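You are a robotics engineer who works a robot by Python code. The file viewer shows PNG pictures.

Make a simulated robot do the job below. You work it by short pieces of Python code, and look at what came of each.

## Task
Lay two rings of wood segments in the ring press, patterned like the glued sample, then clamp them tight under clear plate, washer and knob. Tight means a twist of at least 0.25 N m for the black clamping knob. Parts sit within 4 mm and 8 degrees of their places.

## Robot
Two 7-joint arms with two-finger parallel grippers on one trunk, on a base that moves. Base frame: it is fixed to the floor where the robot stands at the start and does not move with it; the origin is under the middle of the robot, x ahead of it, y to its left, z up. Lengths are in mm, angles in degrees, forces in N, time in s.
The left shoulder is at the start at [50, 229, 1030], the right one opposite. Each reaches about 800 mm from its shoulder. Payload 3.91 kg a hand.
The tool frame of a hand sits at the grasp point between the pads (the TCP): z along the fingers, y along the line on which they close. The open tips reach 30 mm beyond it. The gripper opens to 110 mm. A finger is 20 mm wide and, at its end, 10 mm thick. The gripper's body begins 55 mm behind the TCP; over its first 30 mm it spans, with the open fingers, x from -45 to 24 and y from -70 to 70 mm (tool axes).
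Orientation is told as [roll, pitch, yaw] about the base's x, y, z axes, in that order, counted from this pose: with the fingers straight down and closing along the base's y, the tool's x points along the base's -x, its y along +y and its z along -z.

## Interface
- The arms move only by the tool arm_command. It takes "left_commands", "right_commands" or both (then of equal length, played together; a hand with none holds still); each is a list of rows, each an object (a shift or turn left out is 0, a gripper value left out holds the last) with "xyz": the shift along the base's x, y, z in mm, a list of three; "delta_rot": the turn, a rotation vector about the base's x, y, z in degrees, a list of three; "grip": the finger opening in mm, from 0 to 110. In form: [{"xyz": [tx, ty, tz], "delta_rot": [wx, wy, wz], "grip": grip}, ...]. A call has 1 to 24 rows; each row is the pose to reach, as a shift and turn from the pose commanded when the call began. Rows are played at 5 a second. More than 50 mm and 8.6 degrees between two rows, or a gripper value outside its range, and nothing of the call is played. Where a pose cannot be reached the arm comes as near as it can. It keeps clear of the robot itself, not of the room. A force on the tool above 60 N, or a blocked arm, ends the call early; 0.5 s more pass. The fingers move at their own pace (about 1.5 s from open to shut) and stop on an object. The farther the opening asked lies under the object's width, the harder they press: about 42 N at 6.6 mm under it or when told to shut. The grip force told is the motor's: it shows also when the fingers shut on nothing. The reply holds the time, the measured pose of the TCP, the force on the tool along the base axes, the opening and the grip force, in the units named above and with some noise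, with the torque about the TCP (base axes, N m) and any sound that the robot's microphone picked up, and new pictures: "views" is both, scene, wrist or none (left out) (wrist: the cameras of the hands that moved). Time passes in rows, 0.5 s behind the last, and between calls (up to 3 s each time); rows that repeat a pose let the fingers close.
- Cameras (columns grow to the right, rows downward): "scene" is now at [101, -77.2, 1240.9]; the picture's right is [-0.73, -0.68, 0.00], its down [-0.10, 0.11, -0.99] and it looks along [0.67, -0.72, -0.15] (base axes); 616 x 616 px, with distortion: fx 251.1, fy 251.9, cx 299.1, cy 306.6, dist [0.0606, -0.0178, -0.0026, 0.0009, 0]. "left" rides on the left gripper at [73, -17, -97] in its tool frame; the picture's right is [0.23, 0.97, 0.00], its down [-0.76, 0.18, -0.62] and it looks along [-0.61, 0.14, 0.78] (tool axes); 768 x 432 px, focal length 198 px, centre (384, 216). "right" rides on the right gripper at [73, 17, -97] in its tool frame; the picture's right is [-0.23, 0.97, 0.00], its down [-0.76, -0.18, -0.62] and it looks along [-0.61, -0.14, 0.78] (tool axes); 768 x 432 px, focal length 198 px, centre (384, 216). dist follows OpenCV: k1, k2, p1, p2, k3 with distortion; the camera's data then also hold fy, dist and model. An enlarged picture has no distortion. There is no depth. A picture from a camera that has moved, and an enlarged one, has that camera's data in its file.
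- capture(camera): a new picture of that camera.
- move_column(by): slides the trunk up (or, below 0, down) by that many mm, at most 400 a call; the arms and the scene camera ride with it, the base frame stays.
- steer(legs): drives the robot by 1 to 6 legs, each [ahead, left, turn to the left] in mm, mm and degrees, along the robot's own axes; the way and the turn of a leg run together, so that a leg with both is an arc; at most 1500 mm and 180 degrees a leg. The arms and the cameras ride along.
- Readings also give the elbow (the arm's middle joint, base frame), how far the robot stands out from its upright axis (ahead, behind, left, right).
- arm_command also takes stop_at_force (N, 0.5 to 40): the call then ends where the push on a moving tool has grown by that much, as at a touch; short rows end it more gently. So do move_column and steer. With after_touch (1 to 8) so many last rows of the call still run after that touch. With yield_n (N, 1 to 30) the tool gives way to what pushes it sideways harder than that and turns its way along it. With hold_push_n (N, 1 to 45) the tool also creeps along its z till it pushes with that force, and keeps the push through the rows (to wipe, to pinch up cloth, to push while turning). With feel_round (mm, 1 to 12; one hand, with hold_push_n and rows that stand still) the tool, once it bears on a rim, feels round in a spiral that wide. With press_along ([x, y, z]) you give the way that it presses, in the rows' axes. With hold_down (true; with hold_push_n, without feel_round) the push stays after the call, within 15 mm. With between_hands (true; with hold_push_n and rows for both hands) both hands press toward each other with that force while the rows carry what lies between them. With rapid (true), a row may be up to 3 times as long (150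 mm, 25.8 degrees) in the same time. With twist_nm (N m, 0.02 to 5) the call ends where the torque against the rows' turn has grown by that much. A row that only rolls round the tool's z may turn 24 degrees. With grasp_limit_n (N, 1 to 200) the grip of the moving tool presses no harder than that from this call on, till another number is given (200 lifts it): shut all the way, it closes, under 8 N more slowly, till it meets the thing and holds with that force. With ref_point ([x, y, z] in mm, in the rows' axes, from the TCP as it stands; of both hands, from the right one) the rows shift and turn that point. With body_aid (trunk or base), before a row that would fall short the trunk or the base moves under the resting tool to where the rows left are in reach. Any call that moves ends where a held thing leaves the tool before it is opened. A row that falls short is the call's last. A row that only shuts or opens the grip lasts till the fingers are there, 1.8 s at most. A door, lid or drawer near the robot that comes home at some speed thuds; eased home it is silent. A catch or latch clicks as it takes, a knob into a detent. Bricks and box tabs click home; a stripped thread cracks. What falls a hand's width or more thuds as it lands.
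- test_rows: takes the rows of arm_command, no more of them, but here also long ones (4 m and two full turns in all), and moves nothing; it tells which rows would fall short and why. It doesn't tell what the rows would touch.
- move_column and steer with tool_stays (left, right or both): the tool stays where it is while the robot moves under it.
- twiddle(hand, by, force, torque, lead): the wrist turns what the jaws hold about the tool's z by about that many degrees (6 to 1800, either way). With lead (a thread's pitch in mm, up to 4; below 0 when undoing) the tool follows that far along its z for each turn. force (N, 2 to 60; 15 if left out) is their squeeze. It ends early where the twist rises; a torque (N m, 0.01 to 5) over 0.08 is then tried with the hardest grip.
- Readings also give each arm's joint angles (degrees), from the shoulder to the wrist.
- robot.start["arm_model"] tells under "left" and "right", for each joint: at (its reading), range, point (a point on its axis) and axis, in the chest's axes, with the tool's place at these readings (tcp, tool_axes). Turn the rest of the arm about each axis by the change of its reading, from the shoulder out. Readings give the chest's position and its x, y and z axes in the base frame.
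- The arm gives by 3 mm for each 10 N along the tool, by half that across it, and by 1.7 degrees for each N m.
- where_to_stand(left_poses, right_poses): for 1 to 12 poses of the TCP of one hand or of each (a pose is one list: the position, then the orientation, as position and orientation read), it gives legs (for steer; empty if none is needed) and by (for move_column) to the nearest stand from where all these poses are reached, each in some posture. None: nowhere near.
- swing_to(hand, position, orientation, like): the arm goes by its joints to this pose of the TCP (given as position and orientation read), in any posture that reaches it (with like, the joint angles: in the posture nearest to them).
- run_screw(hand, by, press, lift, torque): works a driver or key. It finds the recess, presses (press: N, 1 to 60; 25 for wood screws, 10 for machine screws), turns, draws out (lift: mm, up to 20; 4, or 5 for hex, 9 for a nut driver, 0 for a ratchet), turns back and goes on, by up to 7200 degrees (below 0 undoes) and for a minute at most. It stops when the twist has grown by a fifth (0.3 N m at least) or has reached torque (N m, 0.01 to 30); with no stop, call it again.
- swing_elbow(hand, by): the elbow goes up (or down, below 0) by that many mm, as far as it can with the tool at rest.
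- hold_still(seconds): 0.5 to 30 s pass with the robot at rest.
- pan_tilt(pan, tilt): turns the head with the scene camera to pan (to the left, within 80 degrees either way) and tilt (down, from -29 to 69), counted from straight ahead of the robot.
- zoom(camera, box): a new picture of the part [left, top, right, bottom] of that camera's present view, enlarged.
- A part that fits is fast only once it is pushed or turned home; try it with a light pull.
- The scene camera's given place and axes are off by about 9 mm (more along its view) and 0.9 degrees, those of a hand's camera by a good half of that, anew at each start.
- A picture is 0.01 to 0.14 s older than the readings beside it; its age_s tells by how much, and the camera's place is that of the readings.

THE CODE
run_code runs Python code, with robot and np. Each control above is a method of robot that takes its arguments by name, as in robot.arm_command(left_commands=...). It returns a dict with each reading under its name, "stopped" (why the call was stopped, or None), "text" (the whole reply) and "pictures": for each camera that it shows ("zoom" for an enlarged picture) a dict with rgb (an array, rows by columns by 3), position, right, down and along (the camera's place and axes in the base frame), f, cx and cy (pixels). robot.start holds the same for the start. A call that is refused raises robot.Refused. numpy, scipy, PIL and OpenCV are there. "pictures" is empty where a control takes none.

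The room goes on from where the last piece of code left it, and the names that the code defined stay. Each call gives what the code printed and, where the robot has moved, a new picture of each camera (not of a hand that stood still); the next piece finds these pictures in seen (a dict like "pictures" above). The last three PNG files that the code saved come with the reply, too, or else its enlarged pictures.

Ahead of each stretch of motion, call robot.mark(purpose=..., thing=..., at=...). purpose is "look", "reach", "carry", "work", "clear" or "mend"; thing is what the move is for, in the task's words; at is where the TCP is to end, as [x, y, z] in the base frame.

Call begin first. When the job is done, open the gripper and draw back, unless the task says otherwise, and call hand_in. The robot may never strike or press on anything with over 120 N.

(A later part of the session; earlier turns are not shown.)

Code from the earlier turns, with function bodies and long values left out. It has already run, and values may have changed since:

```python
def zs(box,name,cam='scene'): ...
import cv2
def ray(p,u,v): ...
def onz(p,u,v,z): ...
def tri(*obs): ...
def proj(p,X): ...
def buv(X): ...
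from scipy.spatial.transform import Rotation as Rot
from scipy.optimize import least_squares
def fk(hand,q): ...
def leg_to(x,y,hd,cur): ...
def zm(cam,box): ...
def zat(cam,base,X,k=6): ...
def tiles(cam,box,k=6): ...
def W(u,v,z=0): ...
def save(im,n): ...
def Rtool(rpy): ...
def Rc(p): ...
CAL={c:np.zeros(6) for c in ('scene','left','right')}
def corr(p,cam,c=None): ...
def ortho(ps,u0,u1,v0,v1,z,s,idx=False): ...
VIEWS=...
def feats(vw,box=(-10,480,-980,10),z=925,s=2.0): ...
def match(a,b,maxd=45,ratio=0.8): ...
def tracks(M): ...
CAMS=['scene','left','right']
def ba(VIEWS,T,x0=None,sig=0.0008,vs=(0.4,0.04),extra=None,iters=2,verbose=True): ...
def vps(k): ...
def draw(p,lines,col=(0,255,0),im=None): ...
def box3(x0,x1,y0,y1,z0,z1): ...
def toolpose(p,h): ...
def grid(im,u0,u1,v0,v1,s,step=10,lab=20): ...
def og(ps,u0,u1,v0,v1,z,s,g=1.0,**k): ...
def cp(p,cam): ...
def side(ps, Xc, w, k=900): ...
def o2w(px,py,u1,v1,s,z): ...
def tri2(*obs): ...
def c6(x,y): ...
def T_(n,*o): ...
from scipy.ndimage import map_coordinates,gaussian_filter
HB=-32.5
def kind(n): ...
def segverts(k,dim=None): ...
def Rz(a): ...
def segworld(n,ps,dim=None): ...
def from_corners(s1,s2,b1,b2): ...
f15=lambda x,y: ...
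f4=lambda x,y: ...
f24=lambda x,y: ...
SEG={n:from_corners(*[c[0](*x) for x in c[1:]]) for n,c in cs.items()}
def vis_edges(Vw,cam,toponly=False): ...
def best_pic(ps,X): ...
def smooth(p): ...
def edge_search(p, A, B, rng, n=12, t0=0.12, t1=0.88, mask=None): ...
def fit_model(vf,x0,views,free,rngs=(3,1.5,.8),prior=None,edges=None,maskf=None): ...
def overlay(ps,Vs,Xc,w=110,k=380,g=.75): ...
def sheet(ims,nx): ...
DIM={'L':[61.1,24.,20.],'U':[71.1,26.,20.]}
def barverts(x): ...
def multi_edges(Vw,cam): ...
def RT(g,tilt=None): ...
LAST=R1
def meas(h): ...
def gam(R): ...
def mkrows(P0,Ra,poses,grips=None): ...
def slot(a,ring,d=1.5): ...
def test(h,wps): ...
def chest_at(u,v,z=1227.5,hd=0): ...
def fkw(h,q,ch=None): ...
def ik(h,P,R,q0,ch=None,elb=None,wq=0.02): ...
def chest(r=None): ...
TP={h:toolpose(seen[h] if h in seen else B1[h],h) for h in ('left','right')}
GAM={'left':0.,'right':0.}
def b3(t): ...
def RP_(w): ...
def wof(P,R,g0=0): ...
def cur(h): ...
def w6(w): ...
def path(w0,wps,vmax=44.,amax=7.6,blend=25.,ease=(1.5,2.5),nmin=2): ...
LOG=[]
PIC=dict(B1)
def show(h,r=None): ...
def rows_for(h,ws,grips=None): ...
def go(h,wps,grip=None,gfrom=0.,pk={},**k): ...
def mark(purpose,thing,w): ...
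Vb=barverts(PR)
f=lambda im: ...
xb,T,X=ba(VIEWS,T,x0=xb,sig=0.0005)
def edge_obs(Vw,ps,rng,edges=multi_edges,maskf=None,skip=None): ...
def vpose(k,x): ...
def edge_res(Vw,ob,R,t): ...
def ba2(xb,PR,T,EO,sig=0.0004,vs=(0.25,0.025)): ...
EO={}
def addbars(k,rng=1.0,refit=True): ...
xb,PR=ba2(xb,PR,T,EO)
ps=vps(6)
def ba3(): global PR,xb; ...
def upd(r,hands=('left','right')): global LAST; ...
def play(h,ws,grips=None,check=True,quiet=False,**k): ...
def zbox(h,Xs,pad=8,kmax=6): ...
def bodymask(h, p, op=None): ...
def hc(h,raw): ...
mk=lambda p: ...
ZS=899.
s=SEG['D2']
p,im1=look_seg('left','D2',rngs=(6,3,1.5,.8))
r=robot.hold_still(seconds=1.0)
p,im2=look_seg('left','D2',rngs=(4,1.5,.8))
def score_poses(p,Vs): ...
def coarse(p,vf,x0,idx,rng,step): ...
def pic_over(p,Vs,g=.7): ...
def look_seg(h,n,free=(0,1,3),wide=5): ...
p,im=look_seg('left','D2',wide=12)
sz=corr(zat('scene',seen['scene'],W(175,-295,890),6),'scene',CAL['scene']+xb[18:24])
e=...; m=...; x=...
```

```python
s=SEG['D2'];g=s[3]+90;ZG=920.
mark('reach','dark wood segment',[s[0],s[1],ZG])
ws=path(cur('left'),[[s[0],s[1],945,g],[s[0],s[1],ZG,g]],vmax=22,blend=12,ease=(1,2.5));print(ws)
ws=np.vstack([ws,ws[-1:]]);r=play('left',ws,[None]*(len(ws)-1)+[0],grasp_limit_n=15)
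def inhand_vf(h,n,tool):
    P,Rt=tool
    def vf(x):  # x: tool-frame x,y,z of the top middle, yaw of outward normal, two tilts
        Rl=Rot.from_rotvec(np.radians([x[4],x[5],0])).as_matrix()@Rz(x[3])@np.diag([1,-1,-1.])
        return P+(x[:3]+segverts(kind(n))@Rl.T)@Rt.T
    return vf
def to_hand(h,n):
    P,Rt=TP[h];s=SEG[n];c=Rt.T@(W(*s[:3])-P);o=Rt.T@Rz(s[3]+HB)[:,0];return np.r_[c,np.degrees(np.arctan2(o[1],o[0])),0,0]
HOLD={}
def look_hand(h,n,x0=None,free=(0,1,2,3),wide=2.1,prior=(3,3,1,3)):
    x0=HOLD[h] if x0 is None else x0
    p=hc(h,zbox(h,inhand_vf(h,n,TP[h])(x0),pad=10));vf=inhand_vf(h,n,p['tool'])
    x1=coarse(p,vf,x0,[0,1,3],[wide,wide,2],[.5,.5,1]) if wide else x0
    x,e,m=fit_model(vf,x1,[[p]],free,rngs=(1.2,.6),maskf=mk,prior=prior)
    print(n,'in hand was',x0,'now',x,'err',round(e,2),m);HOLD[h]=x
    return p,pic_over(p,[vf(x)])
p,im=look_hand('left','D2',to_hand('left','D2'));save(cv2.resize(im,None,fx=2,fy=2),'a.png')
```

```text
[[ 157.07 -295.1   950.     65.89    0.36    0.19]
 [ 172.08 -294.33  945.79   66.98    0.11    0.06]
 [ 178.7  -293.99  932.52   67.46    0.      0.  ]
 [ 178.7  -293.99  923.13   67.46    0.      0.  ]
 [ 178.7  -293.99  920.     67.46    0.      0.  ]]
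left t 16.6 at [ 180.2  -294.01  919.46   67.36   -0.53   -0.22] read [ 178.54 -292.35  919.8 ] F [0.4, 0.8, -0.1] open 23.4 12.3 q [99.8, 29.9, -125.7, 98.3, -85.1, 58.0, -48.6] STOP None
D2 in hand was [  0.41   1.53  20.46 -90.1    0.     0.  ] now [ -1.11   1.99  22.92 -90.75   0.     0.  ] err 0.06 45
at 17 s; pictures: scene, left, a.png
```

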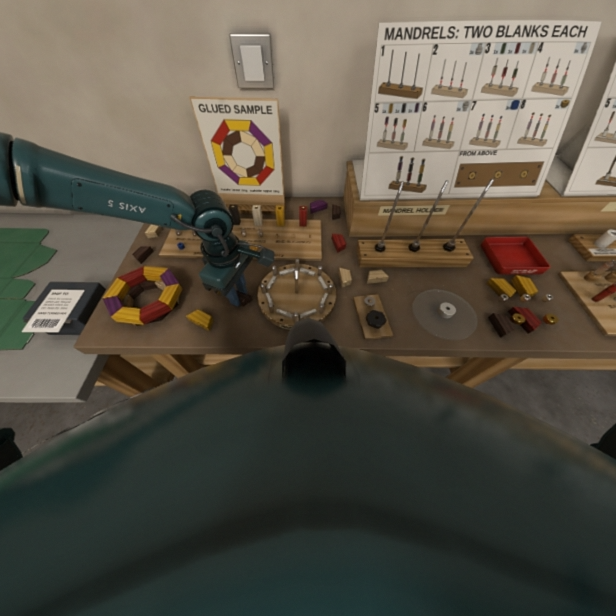

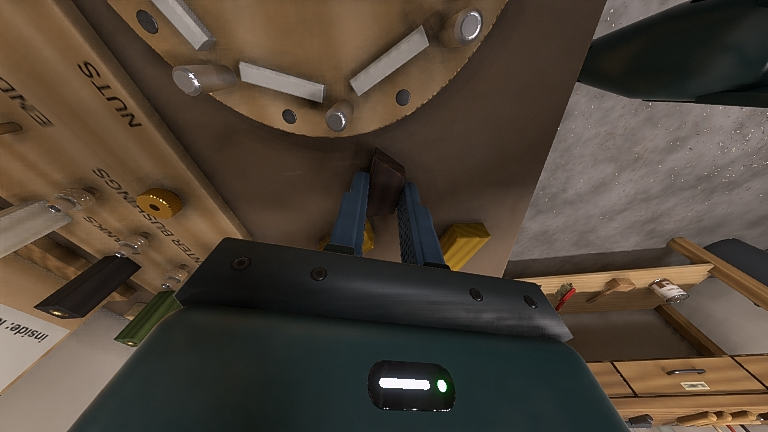

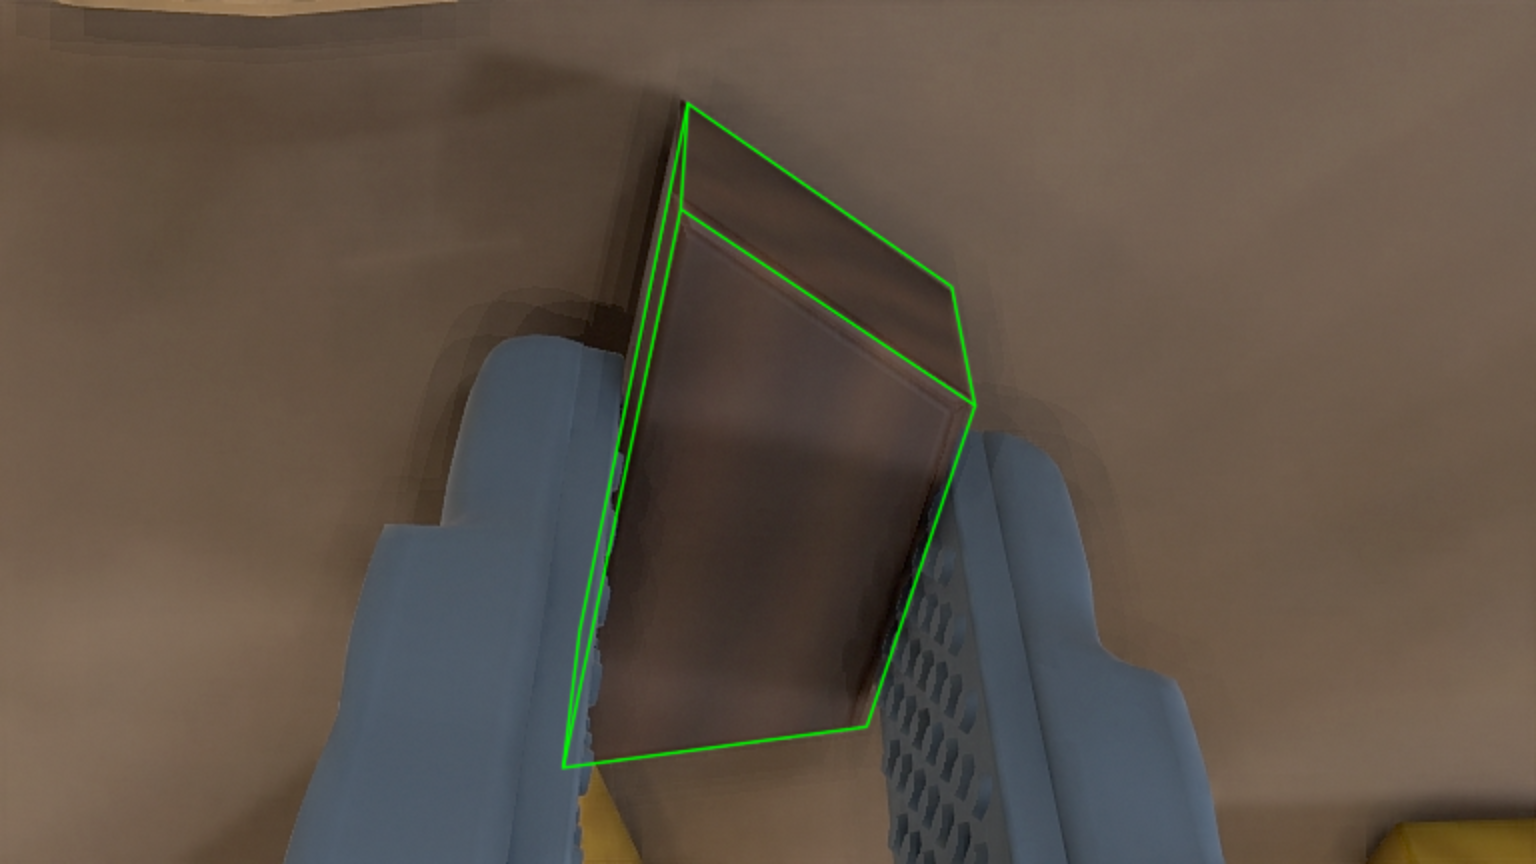

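```python
pD2=p
im=(255*(p['rgb']/255.)**.55).astype(np.uint8)[30:410,230:530];save(cv2.resize(im,None,fx=3,fy=3,interpolation=cv2.INTER_CUBIC),'a.png')
for h,tp,r in LOG: print(wof(*tp), wof(np.array(r[h+'_position']),Rtool(r[h+'_orientation'])), wof(*fkw(h,r[h+'_joint angles'],chest(r))[:2]))
```

```text
[ 103.13 -293.66  967.4    60.35   -0.13   -0.15] [ 103.63 -292.77  966.5    60.4    -0.19   -0.12] [ 102.67 -292.75  967.91   60.33   -0.2    -0.06]
[ 149.62 -295.67  951.65   65.34    0.49    0.31] [ 150.38 -295.24  951.4    65.4     0.44    0.24] [ 150.49 -294.29  952.92   65.39    0.31    0.21]
[ 149.46 -295.48  951.75   65.34    0.48    0.25] [ 150.22 -294.98  951.5    65.4     0.27    0.1 ] [ 150.25 -293.9   952.9    65.45    0.31    0.18]
[ 180.2  -294.01  919.46   67.36   -0.53   -0.22] [ 178.54 -292.35  919.8    67.4    -0.62   -0.18] [ 179.24 -291.82  920.18   67.41   -0.47   -0.23]
at 17 s; pictures: a.png
```

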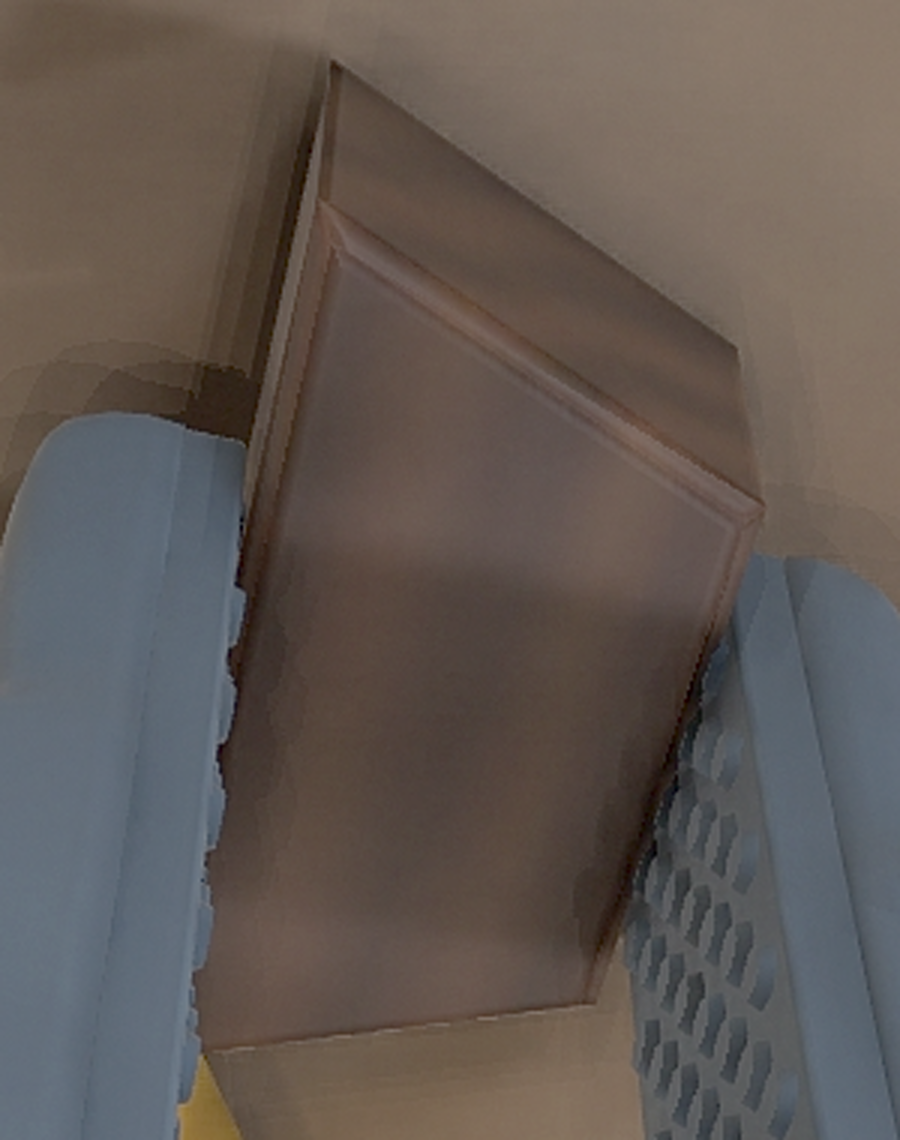

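```python
cor=np.array([(333,61),(738,348),(322,200),(765,503),(595,1003)])/3+[230,30]
P,Rt=pD2['tool']
def vv(x,dim):
    Rl=Rz(x[3])@np.diag([1,-1,-1.]);return P+(x[:3]+segverts('L',dim)@Rl.T)@Rt.T
print(proj(pD2,vv(HOLD['left'],DIM['L'])),cor)
def res(y):
    q=proj(pD2,vv(y[:4],y[4:]));return np.r_[(q[[4,7,0,3,2]]-cor).ravel(),(y[5]-24)*30]
so=least_squares(res,np.r_[HOLD['left'],61,24,19]);print(so.x,so.fun)
def look_press(h,free=(0,1,2,3),k=3,occl=None):
    Vb=barverts(PR);q=proj(corr(PIC[h],h),Vb);ok=(q[:,0]>0)&(q[:,0]<768)&(q[:,1]>0)&(q[:,1]<260)&((Vb-PIC[h]['position'])@PIC[h]['along']>0)
    lo=np.maximum(q[ok].min(0)-6,0);hi=np.minimum(q[ok].max(0)+6,[768,432])
    raws=tiles(h,[min(lo[0],768-768/k),min(lo[1],432-432/k),hi[0],hi[1]],k);ps=[hc(h,r) for r in raws]
    y,e,m=fit_model(barverts,PR,[ps],free,rngs=(2.5,1.2,.7),edges=lambda Vw,c:[(e,k) for e,k in multi_edges(Vw,c) if e[1]%8<4 and ((Vw[list(e)]-ps[0]['position'])@ps[0]['along']).min()>20],prior=[3,3,2,1][:len(free)],maskf=mk)
    print('press',y[:4],'d',y[:4]-PR[:4],'err',round(e,2),m);return ps,y
ps,y=look_press('left')
Vb=barverts(y);save(np.vstack([pic_over(p,[Vb[8*k:8*k+8] for k in range(8)]) for p in ps]),'a.png')
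```

```text
[[340.35 104.54]
 [281.6  383.9 ]
 [433.37 363.35]
 [487.57 202.8 ]
 [343.96  51.84]
 [289.84 315.59]
 [427.91 295.86]
 [475.87 143.36]] [[341.    50.33]
 [476.   146.  ]
 [337.33  96.67]
 [485.   197.67]
 [428.33 364.33]]
Traceback (most recent call last):
  File "code32", line 9, in <module>
    so=least_squares(res,np.r_[HOLD['left'],61,24,19]);print(so.x,so.fun)
  File "code32", line 8, in res
    q=proj(pD2,vv(y[:4],y[4:]));return np.r_[(q[[4,7,0,3,2]]-cor).ravel(),(y[5]-24)*30]
               ~~^^^^^^^^^^^^^
  File "code32", line 5, in vv
    Rl=Rz(x[3])@np.diag([1,-1,-1.]);return P+(x[:3]+segverts('L',dim)@Rl.T)@Rt.T
                                                    ~~~~~~~~^^^^^^^^^
  File "code18", line 7, in segverts
    a,w,h=DIM[k] if dim is None else dim
    ^^^^^
ValueError: too many values to unpack (expected 3)
at 17 s; pictures: none, as the robot has not moved
```

```python
so=least_squares(res,np.r_[HOLD['left'][:4],61,24,19]);print(so.x,so.fun)
def look_press(h,free=(0,1,2,3),k=3,occl=None):
    Vb=barverts(PR);q=proj(corr(PIC[h],h),Vb);ok=(q[:,0]>0)&(q[:,0]<768)&(q[:,1]>0)&(q[:,1]<260)&((Vb-PIC[h]['position'])@PIC[h]['along']>0)
    lo=np.maximum(q[ok].min(0)-6,0);hi=np.minimum(q[ok].max(0)+6,[768,432])
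    raws=tiles(h,[min(lo[0],768-768/k),min(lo[1],432-432/k),hi[0],hi[1]],k);ps=[hc(h,r) for r in raws]
    y,e,m=fit_model(barverts,PR,[ps],free,rngs=(2.5,1.2,.7),edges=lambda Vw,c:[(e,k) for e,k in multi_edges(Vw,c) if e[1]%8<4 and ((Vw[list(e)]-ps[0]['position'])@ps[0]['along']).min()>20],prior=[3,3,2,1][:len(free)],maskf=mk)
    print('press',y[:4],'d',y[:4]-PR[:4],'err',round(e,2),m);return ps,y
ps,y=look_press('left')
Vb=barverts(y);save(np.vstack([pic_over(p,[Vb[8*k:8*k+8] for k in range(8)]) for p in ps]),'a.png')
```

```text
[ -0.23   1.08  21.93 -90.24  62.13  24.    17.2 ] [-0.15  0.33 -0.47 -0.21  0.04 -0.17  0.67  0.1  -0.16 -0.06  0.  ]
press [ 191.03 -428.26  898.45   -0.66] d [-0.03 -0.64  0.26 -0.06] err 0.01 50
at 17 s; pictures: a.png
```

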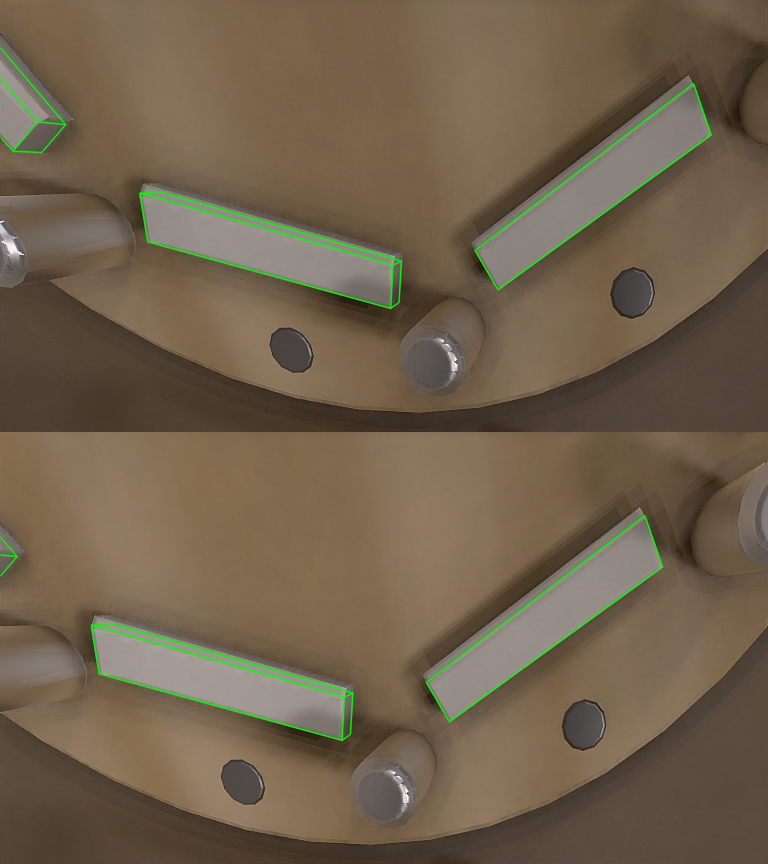

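```python
SLOPE=[1.5,6.]
def barverts(x):
    out=[];sl=x[8] if len(x)>8 else SLOPE[0]
    for k in range(8):
        q=np.array([[x[4]+x[5],-x[7]],[x[4]+x[5],x[7]],[x[4],x[7]],[x[4],-x[7]]]);q2=q.copy();q2[2:,0]-=sl
        Vv=np.vstack([np.c_[q,np.full(4,x[6])],np.c_[q2,np.zeros(4)]])
        out.append(W(*x[:3])+Vv@Rz(22.5+45*k+x[3]+HB).T)
    return np.vstack(out)
ed=lambda Vw,c:[(e,k) for e,k in multi_edges(Vw,c)]
psA=ps
for vs in ([psA],[vps(6)],[psA,vps(6),vps(1),vps(0),vps(3)]):
    f=lambda x:barverts(np.r_[x[:2],x[2]-x[6],x[3:]])
    def ed(Vw,c): return [(e,k) for e,k in multi_edges(Vw,c) if np.linalg.norm(Vw[e[0]]-c)<(260 if c[2]<1100 else 2000) and Vw[e[0]][2]>0]
    y2,e,m=fit_model(f,np.r_[y[:2],y[2]+6,y[3:],2.],vs,range(9),rngs=(1.5,.8,.5),edges=ed,prior=[2,2,1,1,1,1,2,1,2],maskf=mk);print(y2,e,m)
Vb=f(y2);save(np.vstack([pic_over(p,[Vb[8*k:8*k+8] for k in range(8)]) for p in (psA[0],vps(6)[0])]),'a.png')
```

```text
[ 191.03 -428.32  904.34   -0.66   62.65    7.6     6.5    19.04   -0.17] 0.02693744814306321 100
[ 190.85 -427.76  904.28   -0.65   63.17    7.26    6.48   19.12    0.24] 0.01411319070853272 165
[ 191.25 -427.65  904.     -0.57   63.22    6.95    5.88   19.01    0.75] 0.055123875759520484 1075
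at 17 s; pictures: a.png
```

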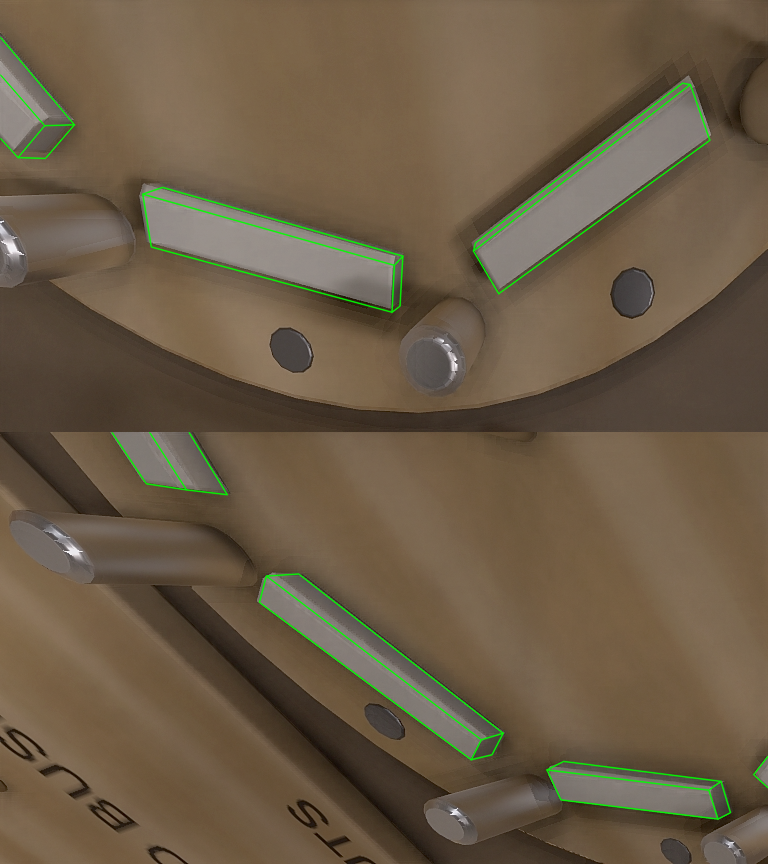

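```python
a=hc('left',zm('left',[130,0,258,72]));b=hc('left',zm('left',[236,45,364,117]));c=hc('left',zm('left',[340,20,468,92]));d=hc('left',zm('left',[150,45,278,117]))
g=lambda p:(255*(p['rgb']/255.)**.8).astype(np.uint8)
save(sheet([g(a),g(b),g(c),g(d)],2),'a.png');BZ=[a,b,c,d]
```

```text
at 17 s; pictures: a.png
```

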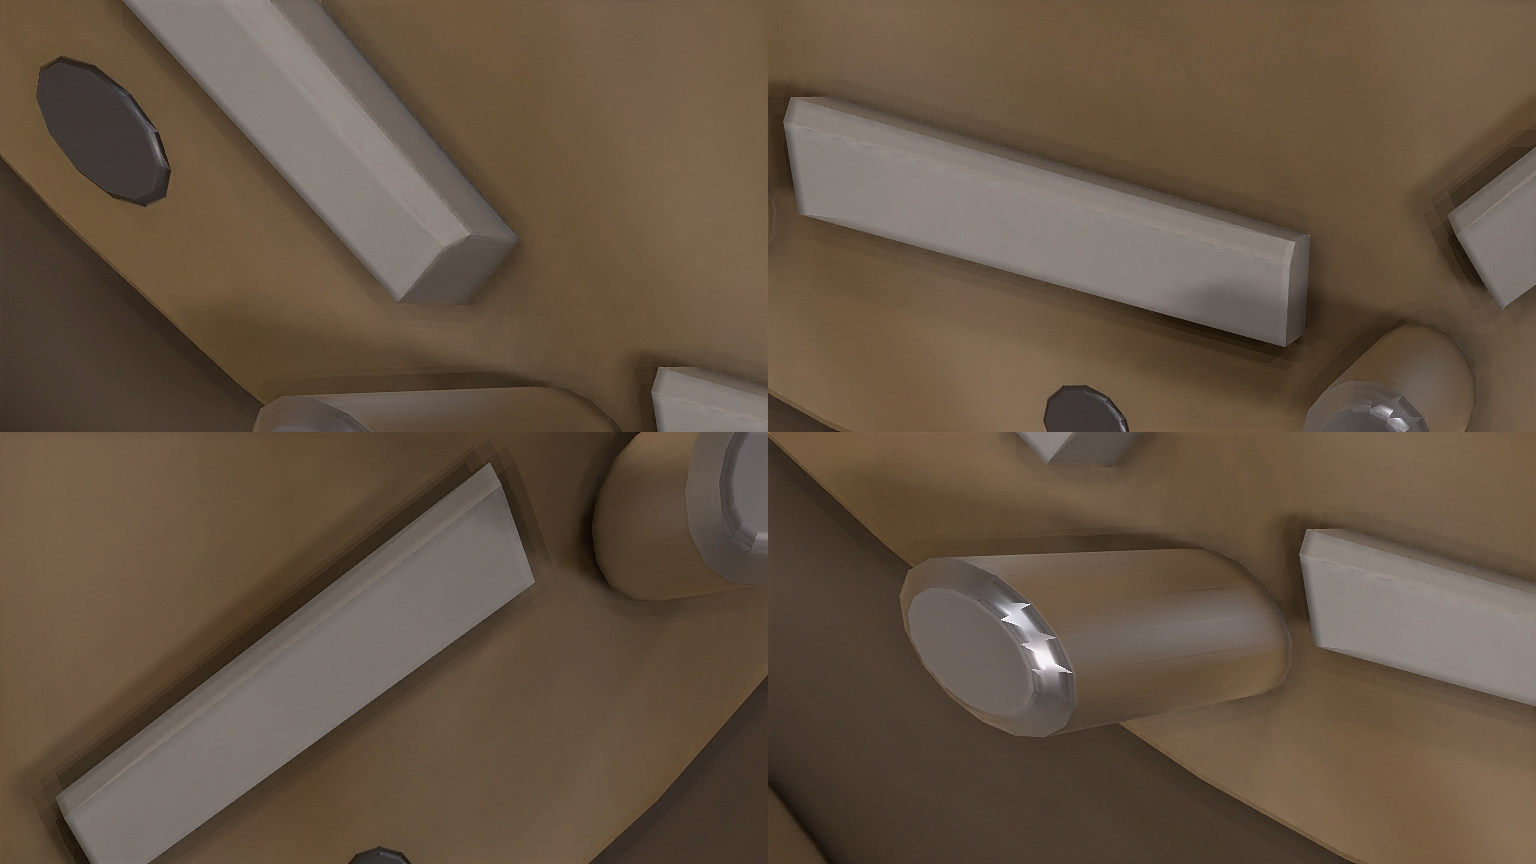

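```python
PR[:4]=[191.03,-428.3,898.3,-0.66]
def polar(X,a): 
    d=buv(X)-[PR[0],PR[1],PR[2]];return Rz(-(a+PR[3]))@d
def onplane(p,u,v,X0,n):
    o,d=ray(p,u,v);return o+d*((X0-o)@n)/(d@n)
# which bar is in picture a
for k in range(8): print(22.5+45*k,proj(BZ[0],barverts(PR)[8*k:8*k+4].mean(0)))
for ang,p,pts,side_ in ((22.5,BZ[0],[(398,301),(445,246),(470,234),(517,238),(470,303)],1),(67.5,BZ[1],[(1286-768,347),(1287-768,260),(1295-768,241),(1310-768,236),(1306-768,334)],1)):
    t=Rz(ang+PR[3]+HB)[:,1]
    print([polar(onplane(p,*q,W(*PR[:3])+t*19.0*side_,t),ang) for q in pts])
    print('  z-plane',polar(onz(p,*pts[0],904.3),ang),polar(onz(p,*pts[1],904.3),ang),polar(onz(p,*pts[3],898.3),ang),polar(onz(p,*pts[4],898.3),ang))
print([polar(onz(BZ[2],*q,904.3),112.5) for q in [(535,581-432),(501,484-432)]],polar(onz(BZ[2],491,463-432,902.7),112.5))
print('pin foot',[polar(onz(BZ[3],q[0]-768,q[1]-432,898.3),45) for q in [(1203,548),(1250,570),(1283,615),(1291,655),(1278,687)]])
```

```text
22.5 [[127.   -60.96]]
67.5 [[916.31 506.79]]
112.5 [[1547.46  390.65]]
157.5 [[2112.81 -548.56]]
202.5 [[ 2402.11 -3669.89]]
247.5 [[   217.97 -12042.22]]
292.5 [[-2583.53 -8485.37]]
337.5 [[-1051.23 -2062.05]]
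[array([70.11, 19.  ,  6.23]), array([64.16, 19.  ,  6.11]), array([62.74, 19.  ,  4.69]), array([62.63, 19.  , -0.38]), array([69.99, 19.  , -1.32])]
  z-plane [70.25 18.91  6.  ] [64.22 18.96  6.  ] [62.44 19.14  0.  ] [69.23 19.49  0.  ]
[array([70.25, 19.  ,  6.  ]), array([63.71, 19.  ,  7.18]), array([62.61, 19.  ,  4.75]), array([62.75, 19.  , -0.66]), array([70.38, 19.  , -1.39])]
  z-plane [70.25 19.    6.  ] [63.9  18.73  6.  ] [62.65 19.14  0.  ] [70.09 19.3   0.  ]
[array([70.15, 19.04,  6.  ]), array([64.12, 19.01,  6.  ])] [62.76 19.11  4.4 ]
pin foot [array([73.14, -2.21,  0.  ]), array([72.43,  1.12,  0.  ]), array([74.06,  3.93,  0.  ]), array([76.63,  5.09,  0.  ]), array([79.75,  4.71,  0.  ])]
at 17 s; pictures: none, as the robot has not moved
```

```python
DIM={'L':[62.0,24.,17.2],'U':[71.5,26.,17.2]};ZS=897.5;HS=18.2
PR=np.array([191.03,-428.3,897.6,-0.66]);RS=82.9
HOLD['left']=np.array([-0.23,1.08,21.93,-90.24,0,0])
def slot(a,ring,dr=0.,dt=0.,dz=0.,pr=None):
    pr=PR if pr is None else pr
    A,w,h=DIM[ring];o=Rz(a+pr[3])@np.array([A-w/2+dr,dt,0])
    return np.array([pr[0]+o[0],pr[1]+o[1],pr[2]+h+(0 if ring=='L' else HS)+dz,a+pr[3]])
def tool_for(h,s,g0=None):
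    # tool pose that puts the held segment level at pose s
    x=HOLD[h];Rl=Rot.from_rotvec(np.radians([x[4],x[5],0])).as_matrix()@Rz(x[3])@np.diag([1,-1,-1.])
    Rt=Rz(s[3]+HB)@Rl.T;P=W(*s[:3])-Rt@x[:3];return wof(P,Rt,GAM[h] if g0 is None else g0)
def held_pose(h):
    x=HOLD[h];P,Rt=TP[h];Rl=Rot.from_rotvec(np.radians([x[4],x[5],0])).as_matrix()@Rz(x[3])@np.diag([1,-1,-1.]);o=(Rt@Rl)[:,0]
    return np.r_[buv(P+Rt@x[:3]),np.degrees(np.arctan2(o[1],o[0]))-HB]
def rel(s,a,ring,pr=None):
    t=slot(a,ring,pr=pr);d=Rz(-t[3])@(s[:3]-t[:3]);return np.r_[d,(s[3]-t[3]+180)%360-180]
def screws(pr): return np.array([W(*pr[:3])+Rz(22.5+45*k+pr[3]+HB)@[RS,0,0.4] for k in range(8)])
def cyl(c,r,z0,z1,n=12): 
    t=np.linspace(0,2*np.pi,n,endpoint=False);return np.vstack([np.c_[c[0]+r*np.cos(t),c[1]+r*np.sin(t),np.full(n,z)] for z in (z0,z1)])
def pins(pr): return [W(*pr[:3])+Rz(45*k+pr[3]+HB)@[77.4,0,0] for k in range(8)]
PLACED={}
def hull_mask(p,objs,m=None):
    m=np.zeros(p['rgb'].shape[:2],np.uint8) if m is None else m.copy()
    for Vw in objs:
        if ((Vw-p['position'])@p['along']).min()<10: continue
        cv2.fillConvexPoly(m,cv2.convexHull(np.round(np.clip(proj(p,Vw),-3e4,3e4)).astype(np.int32)),1)
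    return m
def occluders(h=None,n=None):
    o=[cyl(c,5.5,PR[2],PR[2]+27) for c in pins(PR)]+[cyl(W(*PR[:3]),4.5,PR[2],977)]+[segworld(k,SEG[k]) for k in PLACED]
    if n: o.append(inhand_vf(h,n,TP[h])(HOLD[h]))
    return o
def find_screw(ps,X,occ):
    p=None
    ring=X+cyl([0,0],5.2,0,0,12)[:12]
    if ((ring-ps[0]['position'])@ps[0]['along']).min()<20: return None
    p=best_pic(ps,ring);q=proj(p,ring);H,Wd=p['rgb'].shape[:2]
    if q.min()<1 or q[:,0].max()>Wd-1 or q[:,1].max()>H-1: return None
    m=hull_mask(p,occ,p.get('mask'))
    if m[q[:,1].astype(int),q[:,0].astype(int)].any(): return None
    b=buv(X);im=ortho(p,b[0]-8,b[0]+8,b[1]-8,b[1]+8,X[2],10).astype(float)
    f=gaussian_filter((im[...,0]-im[...,2])/(im[...,0]+im[...,2]+8),1.5)
    lo,hi=np.percentile(f,6),np.percentile(f,70)
    if hi-lo<.08: return None
    from scipy.ndimage import label,binary_fill_holes
    L,n=label(f<(lo+hi)/2);k=L[80,80]
    if k==0: return None
    B=binary_fill_holes(L==k);yy,xx=np.nonzero(B);A=len(yy)/100;ev=np.linalg.eigvalsh(np.cov(xx,yy))
    if not 35<A<65 or ev[1]/ev[0]>1.35: return None
    return W(b[0]+8-(yy.mean()+.5)/10,b[1]+8-(xx.mean()+.5)/10,X[2]),A
def press_from(ps,occ,freez=False,verbose=True):
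    S_=screws(PR);F={k:find_screw(ps,S_[k],occ) for k in range(8)};F={k:v for k,v in F.items() if v}
    o=ps[0]['position']
    def res(y):
        s=screws(y);r=[]
        for k,(X,A) in F.items(): r+=list((o+(X-o)*(s[k][2]-o[2])/(X[2]-o[2])-s[k])[:2])
        return np.r_[r,(y-PR)*[.02,.02,.05 if freez else 5,.5]]
    so=least_squares(res,PR)
    if verbose: print('press',so.x,'d',so.x-PR,'screws',list(F),'rms',np.sqrt(np.mean(so.fun[:-4]**2)).round(2) if F else None)
    return so.x,F
SOBS=[]
def look_press(h,n=None,k=2.5,freez=False):
    q=proj(corr(PIC[h],h),screws(PR));ok=(q[:,0]>5)&(q[:,0]<763)&(q[:,1]>5)&(q[:,1]<250)&((screws(PR)-PIC[h]['position'])@PIC[h]['along']>0)
    w=768/k;todo=[x for x in q[ok]];raws=[]
    while todo:
        x0=min(max(min(t[0] for t in todo)-22,0),768-w);grp=[t for t in todo if t[0]<x0+w-20 or x0+w>=767.9];y0=min(max(min(t[1] for t in grp)-22,0),432-432/k)
        raws.append(zm(h,[x0,y0,x0+w,y0+432/k]));todo=[t for t in todo if not((t[0]<x0+w-20 or x0+w>=767.9) and t[1]<y0+432/k-18)]
    ps=[hc(h,r) for r in raws];y,F=press_from(ps,occluders(h,n),freez)
    SOBS.append(dict(cam=h,R=Rc(raws[0]),t=np.array(raws[0]['position']),d={k:(v[0]-ps[0]['position'])@Rc(ps[0]) for k,v in F.items()}))
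    return ps,y
for k in (0,1,2,3,6):
    ps=vps(k);y,F=press_from(ps,occluders(),True)
    SOBS.append(dict(cam=VIEWS[k]['cam'],view=k,R=VIEWS[k]['R'],t=VIEWS[k]['t'],d={j:(v[0]-ps[0]['position'])@Rc(ps[0]) for j,v in F.items()}))
ps,y=look_press('left','D2',freez=True)
h='left';a=67.5;c=cur(h);tg=tool_for(h,slot(a,'L',-1,0,24),157);print(tg)
mark('carry','dark wood segment',tool_for(h,slot(a,'L'),157))
up=c.copy();up[2]=982;up[4:]=0;ov=tg.copy();ov[2]=982
r=go(h,[up,ov,tg])
p,im=look_hand(h,'D2');ps,y=look_press(h,'D2',freez=True);print(rel(held_pose(h),a,'L',y));save(im,'a.png')
```

```text
press [ 190.64 -427.63  897.5    -0.59] d [-0.39  0.67 -0.1   0.07] screws [0, 1, 2, 3, 5] rms 0.03
press [ 190.88 -427.67  897.62   -0.62] d [-0.15  0.63  0.02  0.04] screws [0, 1, 2, 3, 4, 5, 6, 7] rms 0.04
press [ 190.63 -428.13  897.6    -0.66] d [-0.4   0.17  0.    0.  ] screws [1, 2, 3, 4, 5] rms 0.09
press [ 191.03 -428.3   897.6    -0.66] d [0. 0. 0. 0.] screws [] rms None
press [ 190.08 -427.35  898.17   -0.68] d [-0.95  0.95  0.57 -0.02] screws [0, 1, 2, 3] rms 0.03
press [ 190.89 -428.08  897.72   -0.66] d [-0.14  0.22  0.12 -0.  ] screws [0, 1, 2] rms 0.02
[ 210.94 -382.35  960.73  156.6     0.      0.  ]
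left t 20.3 at [ 210.09 -380.58  959.96  156.88   -0.17   -0.08] read [ 209.07 -380.09  960.4 ] F [-1.3, 0.7, 0.0] open 23.4 11.9 q [106.0, 12.6, -127.0, 86.2, -69.2, 59.0, 39.1] STOP None
D2 in hand was [ -0.23   1.08  21.93 -90.24   0.     0.  ] now [ -1.48   2.47  23.78 -90.1    0.     0.  ] err 0.02 37
press [ 189.75 -427.79  896.81   -0.61] d [-1.28  0.51 -0.79  0.05] screws [0, 1, 5, 6, 7] rms 0.05
[-1.13  1.24 22.18  0.09]
at 20 s; pictures: scene, left, a.png
```

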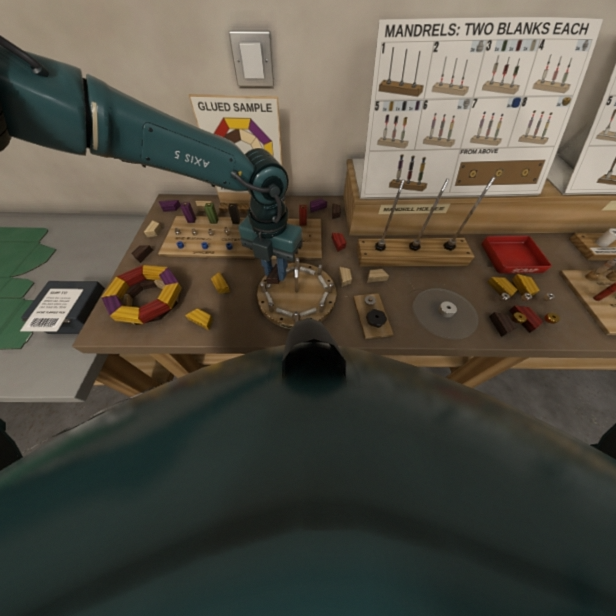

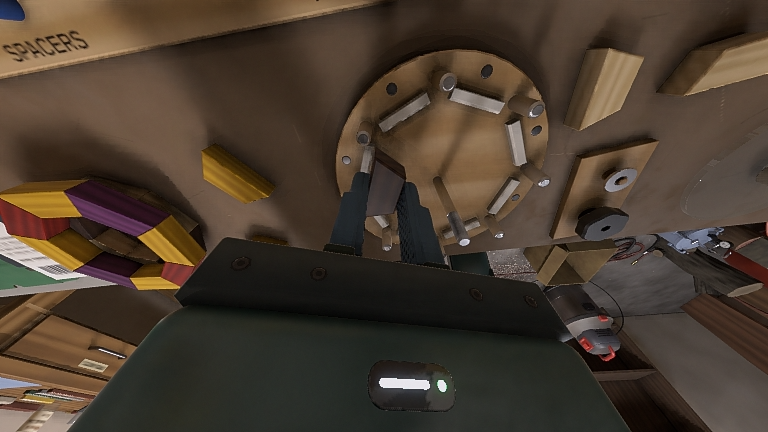

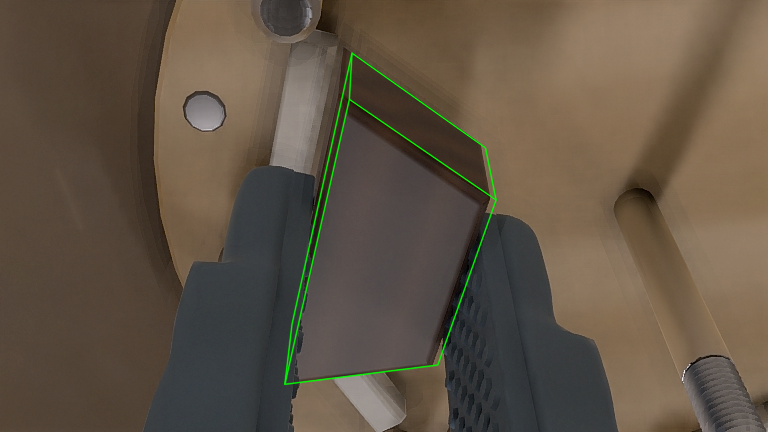

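```python
JAW=[dict(cam='left',R=Rc(pD2['raw']),t=np.array(pD2['raw']['position']),tool=pD2['tool'],idx=[4,7,0,3,2],d=np.array([ray(pD2,*q)[1]@Rc(pD2) for q in cor]),x=[-.2,22.,-90])]
def calib(vs=(0.4,0.03),sig=0.0004):
    global xb,PR,RS
    nv=len(VIEWS);so_=[s for s in SOBS if len(s['d'])>=2];ex=[s for s in so_ if 'view' not in s];nx=18+6*nv;ne=len(ex)
    vi=np.array([v for g in T for v,_ in g]);ti=np.array([k for k,g in enumerate(T) for _ in g]);d=np.array([VIEWS[v]['d'][a] for g in T for v,a in g]);n=len(T)
    pri=np.concatenate([[6,6,8,.6,.6,.6],[3,3,4,.35,.35,.35]*2]+[[vs[0]]*3+[vs[1]]*3 if VIEWS[k]['cam']!='scene' else [1]*3+[.1]*3 for k in range(nv)]+[[vs[0]]*3+[vs[1]]*3]*ne)
    def rob(e):
        n_=np.linalg.norm(e,axis=1,keepdims=True)+1e-9;return (e*np.sqrt(np.log1p(n_**2))/n_).ravel()
    def ps_(s,c): return s['R']@Rot.from_rotvec(np.radians(c[3:])).as_matrix(),s['t']+s['R']@c[:3]
    def res(z):
        x=z[:len(pri)];y=z[len(pri):];P=[vpose(k,x) for k in range(nv)];Rs=np.array([p[0] for p in P]);ts=np.array([p[1] for p in P])
        dw=np.einsum('nij,nj->ni',Rs[vi],d);o=ts[vi];Mx=np.eye(3)-dw[:,:,None]*dw[:,None,:];w=np.ones(len(vi))
        for it in range(2):
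            A=np.zeros((n,3,3));b=np.zeros((n,3));np.add.at(A,ti,Mx*w[:,None,None]);np.add.at(b,ti,np.einsum('nij,nj->ni',Mx,o)*w[:,None])
            X=np.linalg.solve(A,b[...,None])[...,0];rr=np.linalg.norm(X[ti]-o,axis=1);w=(300/rr)**2
        r=[rob(np.cross((X[ti]-o)/rr[:,None],dw)/sig),x/pri]
        Sx=np.array([W(*y[:3])+Rz(22.5+45*k+y[3]+HB)@[y[4],0,0.4] for k in range(8)]);j=0
        for s in so_:
            if 'view' in s: R,t=P[s['view']]
            else: R,t=ps_(s,x[6*CAMS.index(s['cam']):][:6]+x[nx+6*j:][:6]);j+=1
            D=np.array(list(s['d'].values()));D=D/np.linalg.norm(D,axis=1)[:,None]
            r.append(rob(np.cross(Sx[list(s['d'])]-t,D@R.T)/.12))
        for j,s in enumerate(JAW):
            R,t=ps_(s,x[6*CAMS.index(s['cam']):][:6]);P_,Rt=s['tool'];yy=y[7:][2*j:2*j+2]
            Vw=P_+([yy[0],0,yy[1]]+segverts('L',[y[5],24,y[6]])@(Rz(s['x'][2])@np.diag([1,-1,-1.])).T)@Rt.T
            r.append((np.cross(Vw[s['idx']]-t,s['d']@R.T)/.15).ravel())
        return np.concatenate(r)
    z=np.zeros(len(pri));z[:nx]=xb[:nx];z=np.r_[z,PR,RS,DIM['L'][0],DIM['L'][2],np.ravel([s['x'][:2] for s in JAW])]
    so=least_squares(res,z,x_scale=np.r_[pri,np.ones(len(z)-len(pri))],max_nfev=15);z=so.x;sd=np.sqrt(np.diag(np.linalg.inv(so.jac.T@so.jac)))
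    for k,c in enumerate(CAMS): print(c,z[6*k:6*k+6],'+-',sd[6*k:6*k+6]);CAL[c]=z[6*k:6*k+6].copy()
    y=z[len(pri):];print('press,RS,dim,jaw',y,sd[len(pri):]);print(z[18:len(pri)].reshape(-1,6)[:,:3].T)
    xb=z[:nx];PR=y[:4].copy();RS=y[4];return y
y=calib()
```

```text
scene [-1.88  4.94 -6.29 -0.12 -0.18  0.4 ] +- [0.89 1.36 1.1  0.08 0.08 0.08]
left [-1.02 -0.99 -3.01 -0.57  0.52 -0.16] +- [0.18 0.94 1.19 0.05 0.04 0.04]
right [-4.61  1.64 -7.98 -0.17  0.04  0.27] +- [0.59 1.07 1.26 0.05 0.04 0.04]
press,RS,dim,jaw [ 190.85 -428.27  897.43   -0.65   82.96   61.67   17.05    0.98   20.71] [0.25 0.29 1.49 0.05 0.07 0.35 0.37 0.48 1.61]
[[-0.2   0.12  0.04  0.15 -0.15 -0.12  0.17  0.63  0.82]
 [-0.5   0.19 -0.13  0.64  0.21  0.16 -0.29  0.27 -0.11]
 [ 0.32  0.05 -0.1  -0.41 -0.2   0.02  0.52  0.52 -0.68]]
at 20 s; pictures: none, as the robot has not moved
```

```python
DIM={'L':[61.7,24.,17.05],'U':[71.3,26.,17.05]};ZS=898.4;HS=18.05
HOLD['left']=np.array([0.98,0,20.71,-90,0,0])
def end_sil(Vw,cam):
    ends={(1,2),(0,3),(5,6),(4,7)}
    return [(e,k) for e,k in vis_edges(Vw,cam) if k==1 and e in ends]
def look_hand(h,n,x0=None,wide=2.5):
    x0=(HOLD[h] if x0 is None else x0).copy();x0[1]=0;x0[3]=90*np.sign(x0[3])
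    p=hc(h,zbox(h,inhand_vf(h,n,TP[h])(x0),pad=10));vf=inhand_vf(h,n,p['tool'])
    x,e,m=fit_model(vf,x0,[[p]],[0,2],rngs=(wide,1.2,.6),maskf=mk,prior=[3,.25],edges=end_sil)
    print(n,'in hand was',x0[:4],'now',x[:4],'err',round(e,2),m);HOLD[h]=x
    return p,pic_over(p,[vf(x)])
p,im=look_hand(h,'D2');ps,y=look_press(h,'D2');print(rel(held_pose(h),a,'L',y))
wp=[tool_for(h,slot(a,'L',-.6,0,9,y)),tool_for(h,slot(a,'L',-.6,0,2.5,y)),tool_for(h,slot(a,'L',-.2,0,1,y)),tool_for(h,slot(a,'L',0.2,0,0,y)),tool_for(h,slot(a,'L',0.4,0,-1,y)),tool_for(h,slot(a,'L',0.4,0,-2,y))]
r=play(h,np.array(wp),stop_at_force=4)
p,im2=look_hand(h,'D2');ps,y=look_press(h,'D2',freez=True);print(rel(held_pose(h),a,'L',y));save(np.hstack([im,im2]),'a.png')
```

```text
D2 in hand was [  0.98   0.    20.71 -90.  ] now [  0.89   0.    20.6  -90.  ] err 0.04 17
press [ 190.66 -427.1   897.41   -0.64] d [-0.19  1.17 -0.02  0.01] screws [0, 1, 5, 6, 7] rms 0.17
[ 0.66 -0.53 24.91  0.02]
left t 22.5 at [ 210.68 -381.85  937.47  156.78   -0.18    0.4 ] read [ 208.59 -380.28  938.3 ] F [-0.6, 0.0, 0.0] open 23.4 12.7 q [103.1, 11.7, -127.8, 84.4, -70.5, 57.6, 39.0] STOP stopped in row 6 (left hand): the force on the tool changed by as much as was asked; the commanded pose now lies on the row's line, as far along as the tool got
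D2 in hand was [  0.89   0.    20.6  -90.  ] now [  1.13   0.    20.35 -90.  ] err 0.04 17
press [ 191.15 -428.28  897.74   -0.66] d [ 0.3  -0.02  0.32 -0.01] screws [0, 1, 5, 6, 7] rms 0.07
[ 0.55 -0.71  2.33 -0.06]
at 23 s; pictures: scene, left, a.png
```

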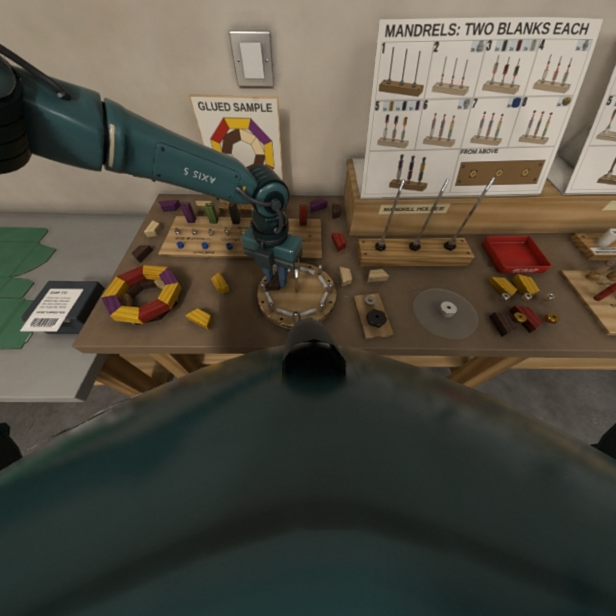

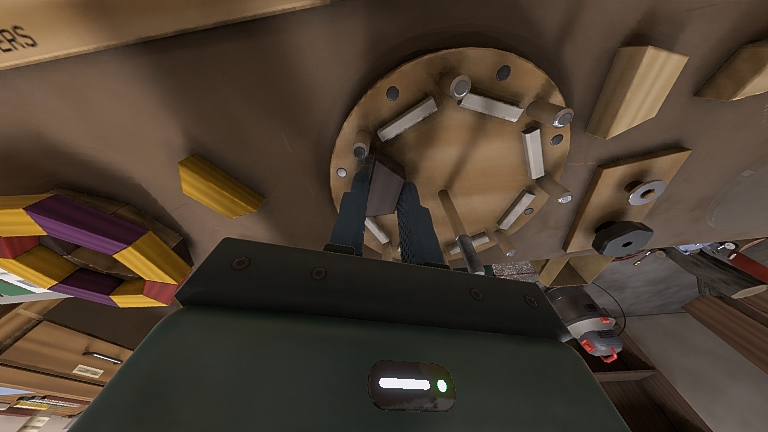

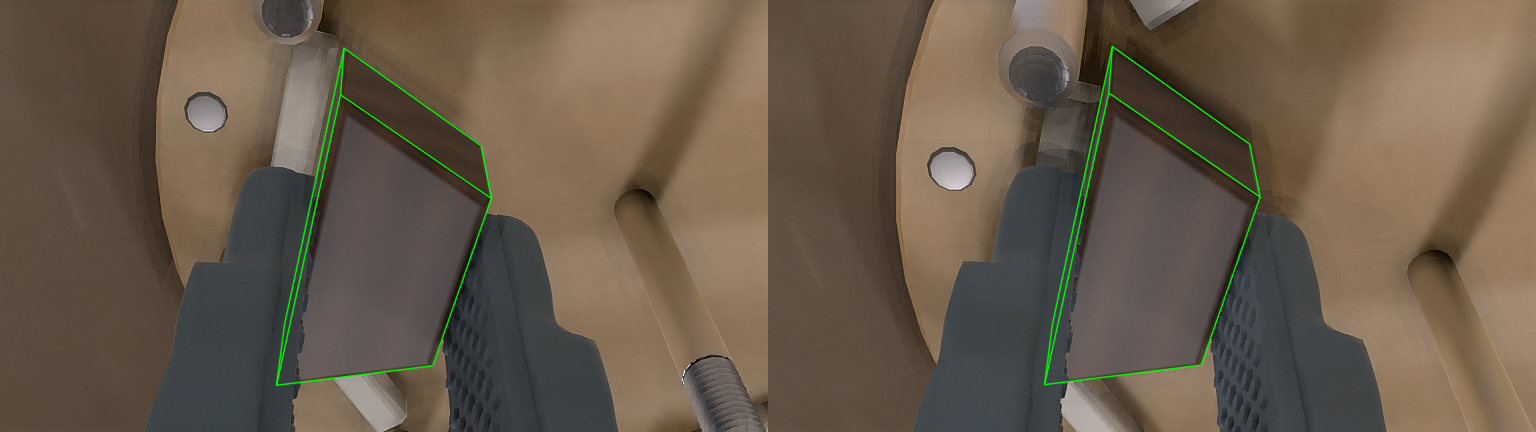

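```python
wp=[tool_for(h,slot(a,'L',0.7,0,0.6,y)),tool_for(h,slot(a,'L',0.7,0,-0.2,y))]
r=play(h,np.array(wp))
p,im=look_hand(h,'D2');ps,y=look_press(h,'D2',freez=True);print(rel(held_pose(h),a,'L',y));save(im,'a.png')
print(r['text'])
```

```text
left t 23.1 at [ 209.7  -382.73  937.23  156.87    0.32   -0.19] read [ 207.98 -380.07  938.  ] F [0.1, 0.5, 6.8] open 23.4 12.3 q [103.4, 11.4, -128.2, 84.9, -71.2, 57.2, 40.0] STOP None
D2 in hand was [  1.13   0.    20.35 -90.  ] now [  1.18   0.    20.24 -90.  ] err 0.04 14
press [ 190.8  -429.37  897.55   -0.61] d [-0.05 -1.1   0.12  0.04] screws [0, 1, 5, 6, 7] rms 0.08
[ 0.74 -0.28  2.39 -0.02]
t: 23.1
left_position: [678.2, -655.3, 938.0]
left_orientation: [-0.3, 0.3, 124.4]
left_ft_force: [0.1, 0.5, 6.8]
left_torque: [0.02, 0.03, -0.01]
left_opening: 23.4
left_gripper_force: 12.3
left_joint angles: [103.4, 11.4, -128.2, 84.9, -71.2, 57.2, 40.0]
left_elbow: [682.6, -399.2, 1282.5]
right_position: [247.3, -926.0, 1401.7]
right_orientation: [0.0, 0.0, -32.2]
right_ft_force: [-0.4, 1.3, -0.6]
right_torque: [0.0, -0.01, -0.01]
right_opening: 110.0
right_gripper_force: 0.1
right_joint angles: [17.1, 136.4, 13.3, 90.4, 140.4, -115.6, 11.0]
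right_elbow: [7.7, -818.4, 1450.2]
left joints allow a turn about the tool's z of: [210.0, -140.0]
trunk travel left (down, up): [-446.0, 57.0]
robot x, y, heading: [236.4, -443.6, -32.0]
stands out: [582.0, 295.0, 345.0, 507.0]
chest position: [238.2, -446.0, 1225.4]
chest axes: [[0.8464, -0.5325, 0.0004], [0.5325, 0.8464, 0.0002], [-0.0004, 0.0001, 1.0]]
head pan, tilt: [0.0, 55.1]
at 23 s; pictures: scene, a.png
```

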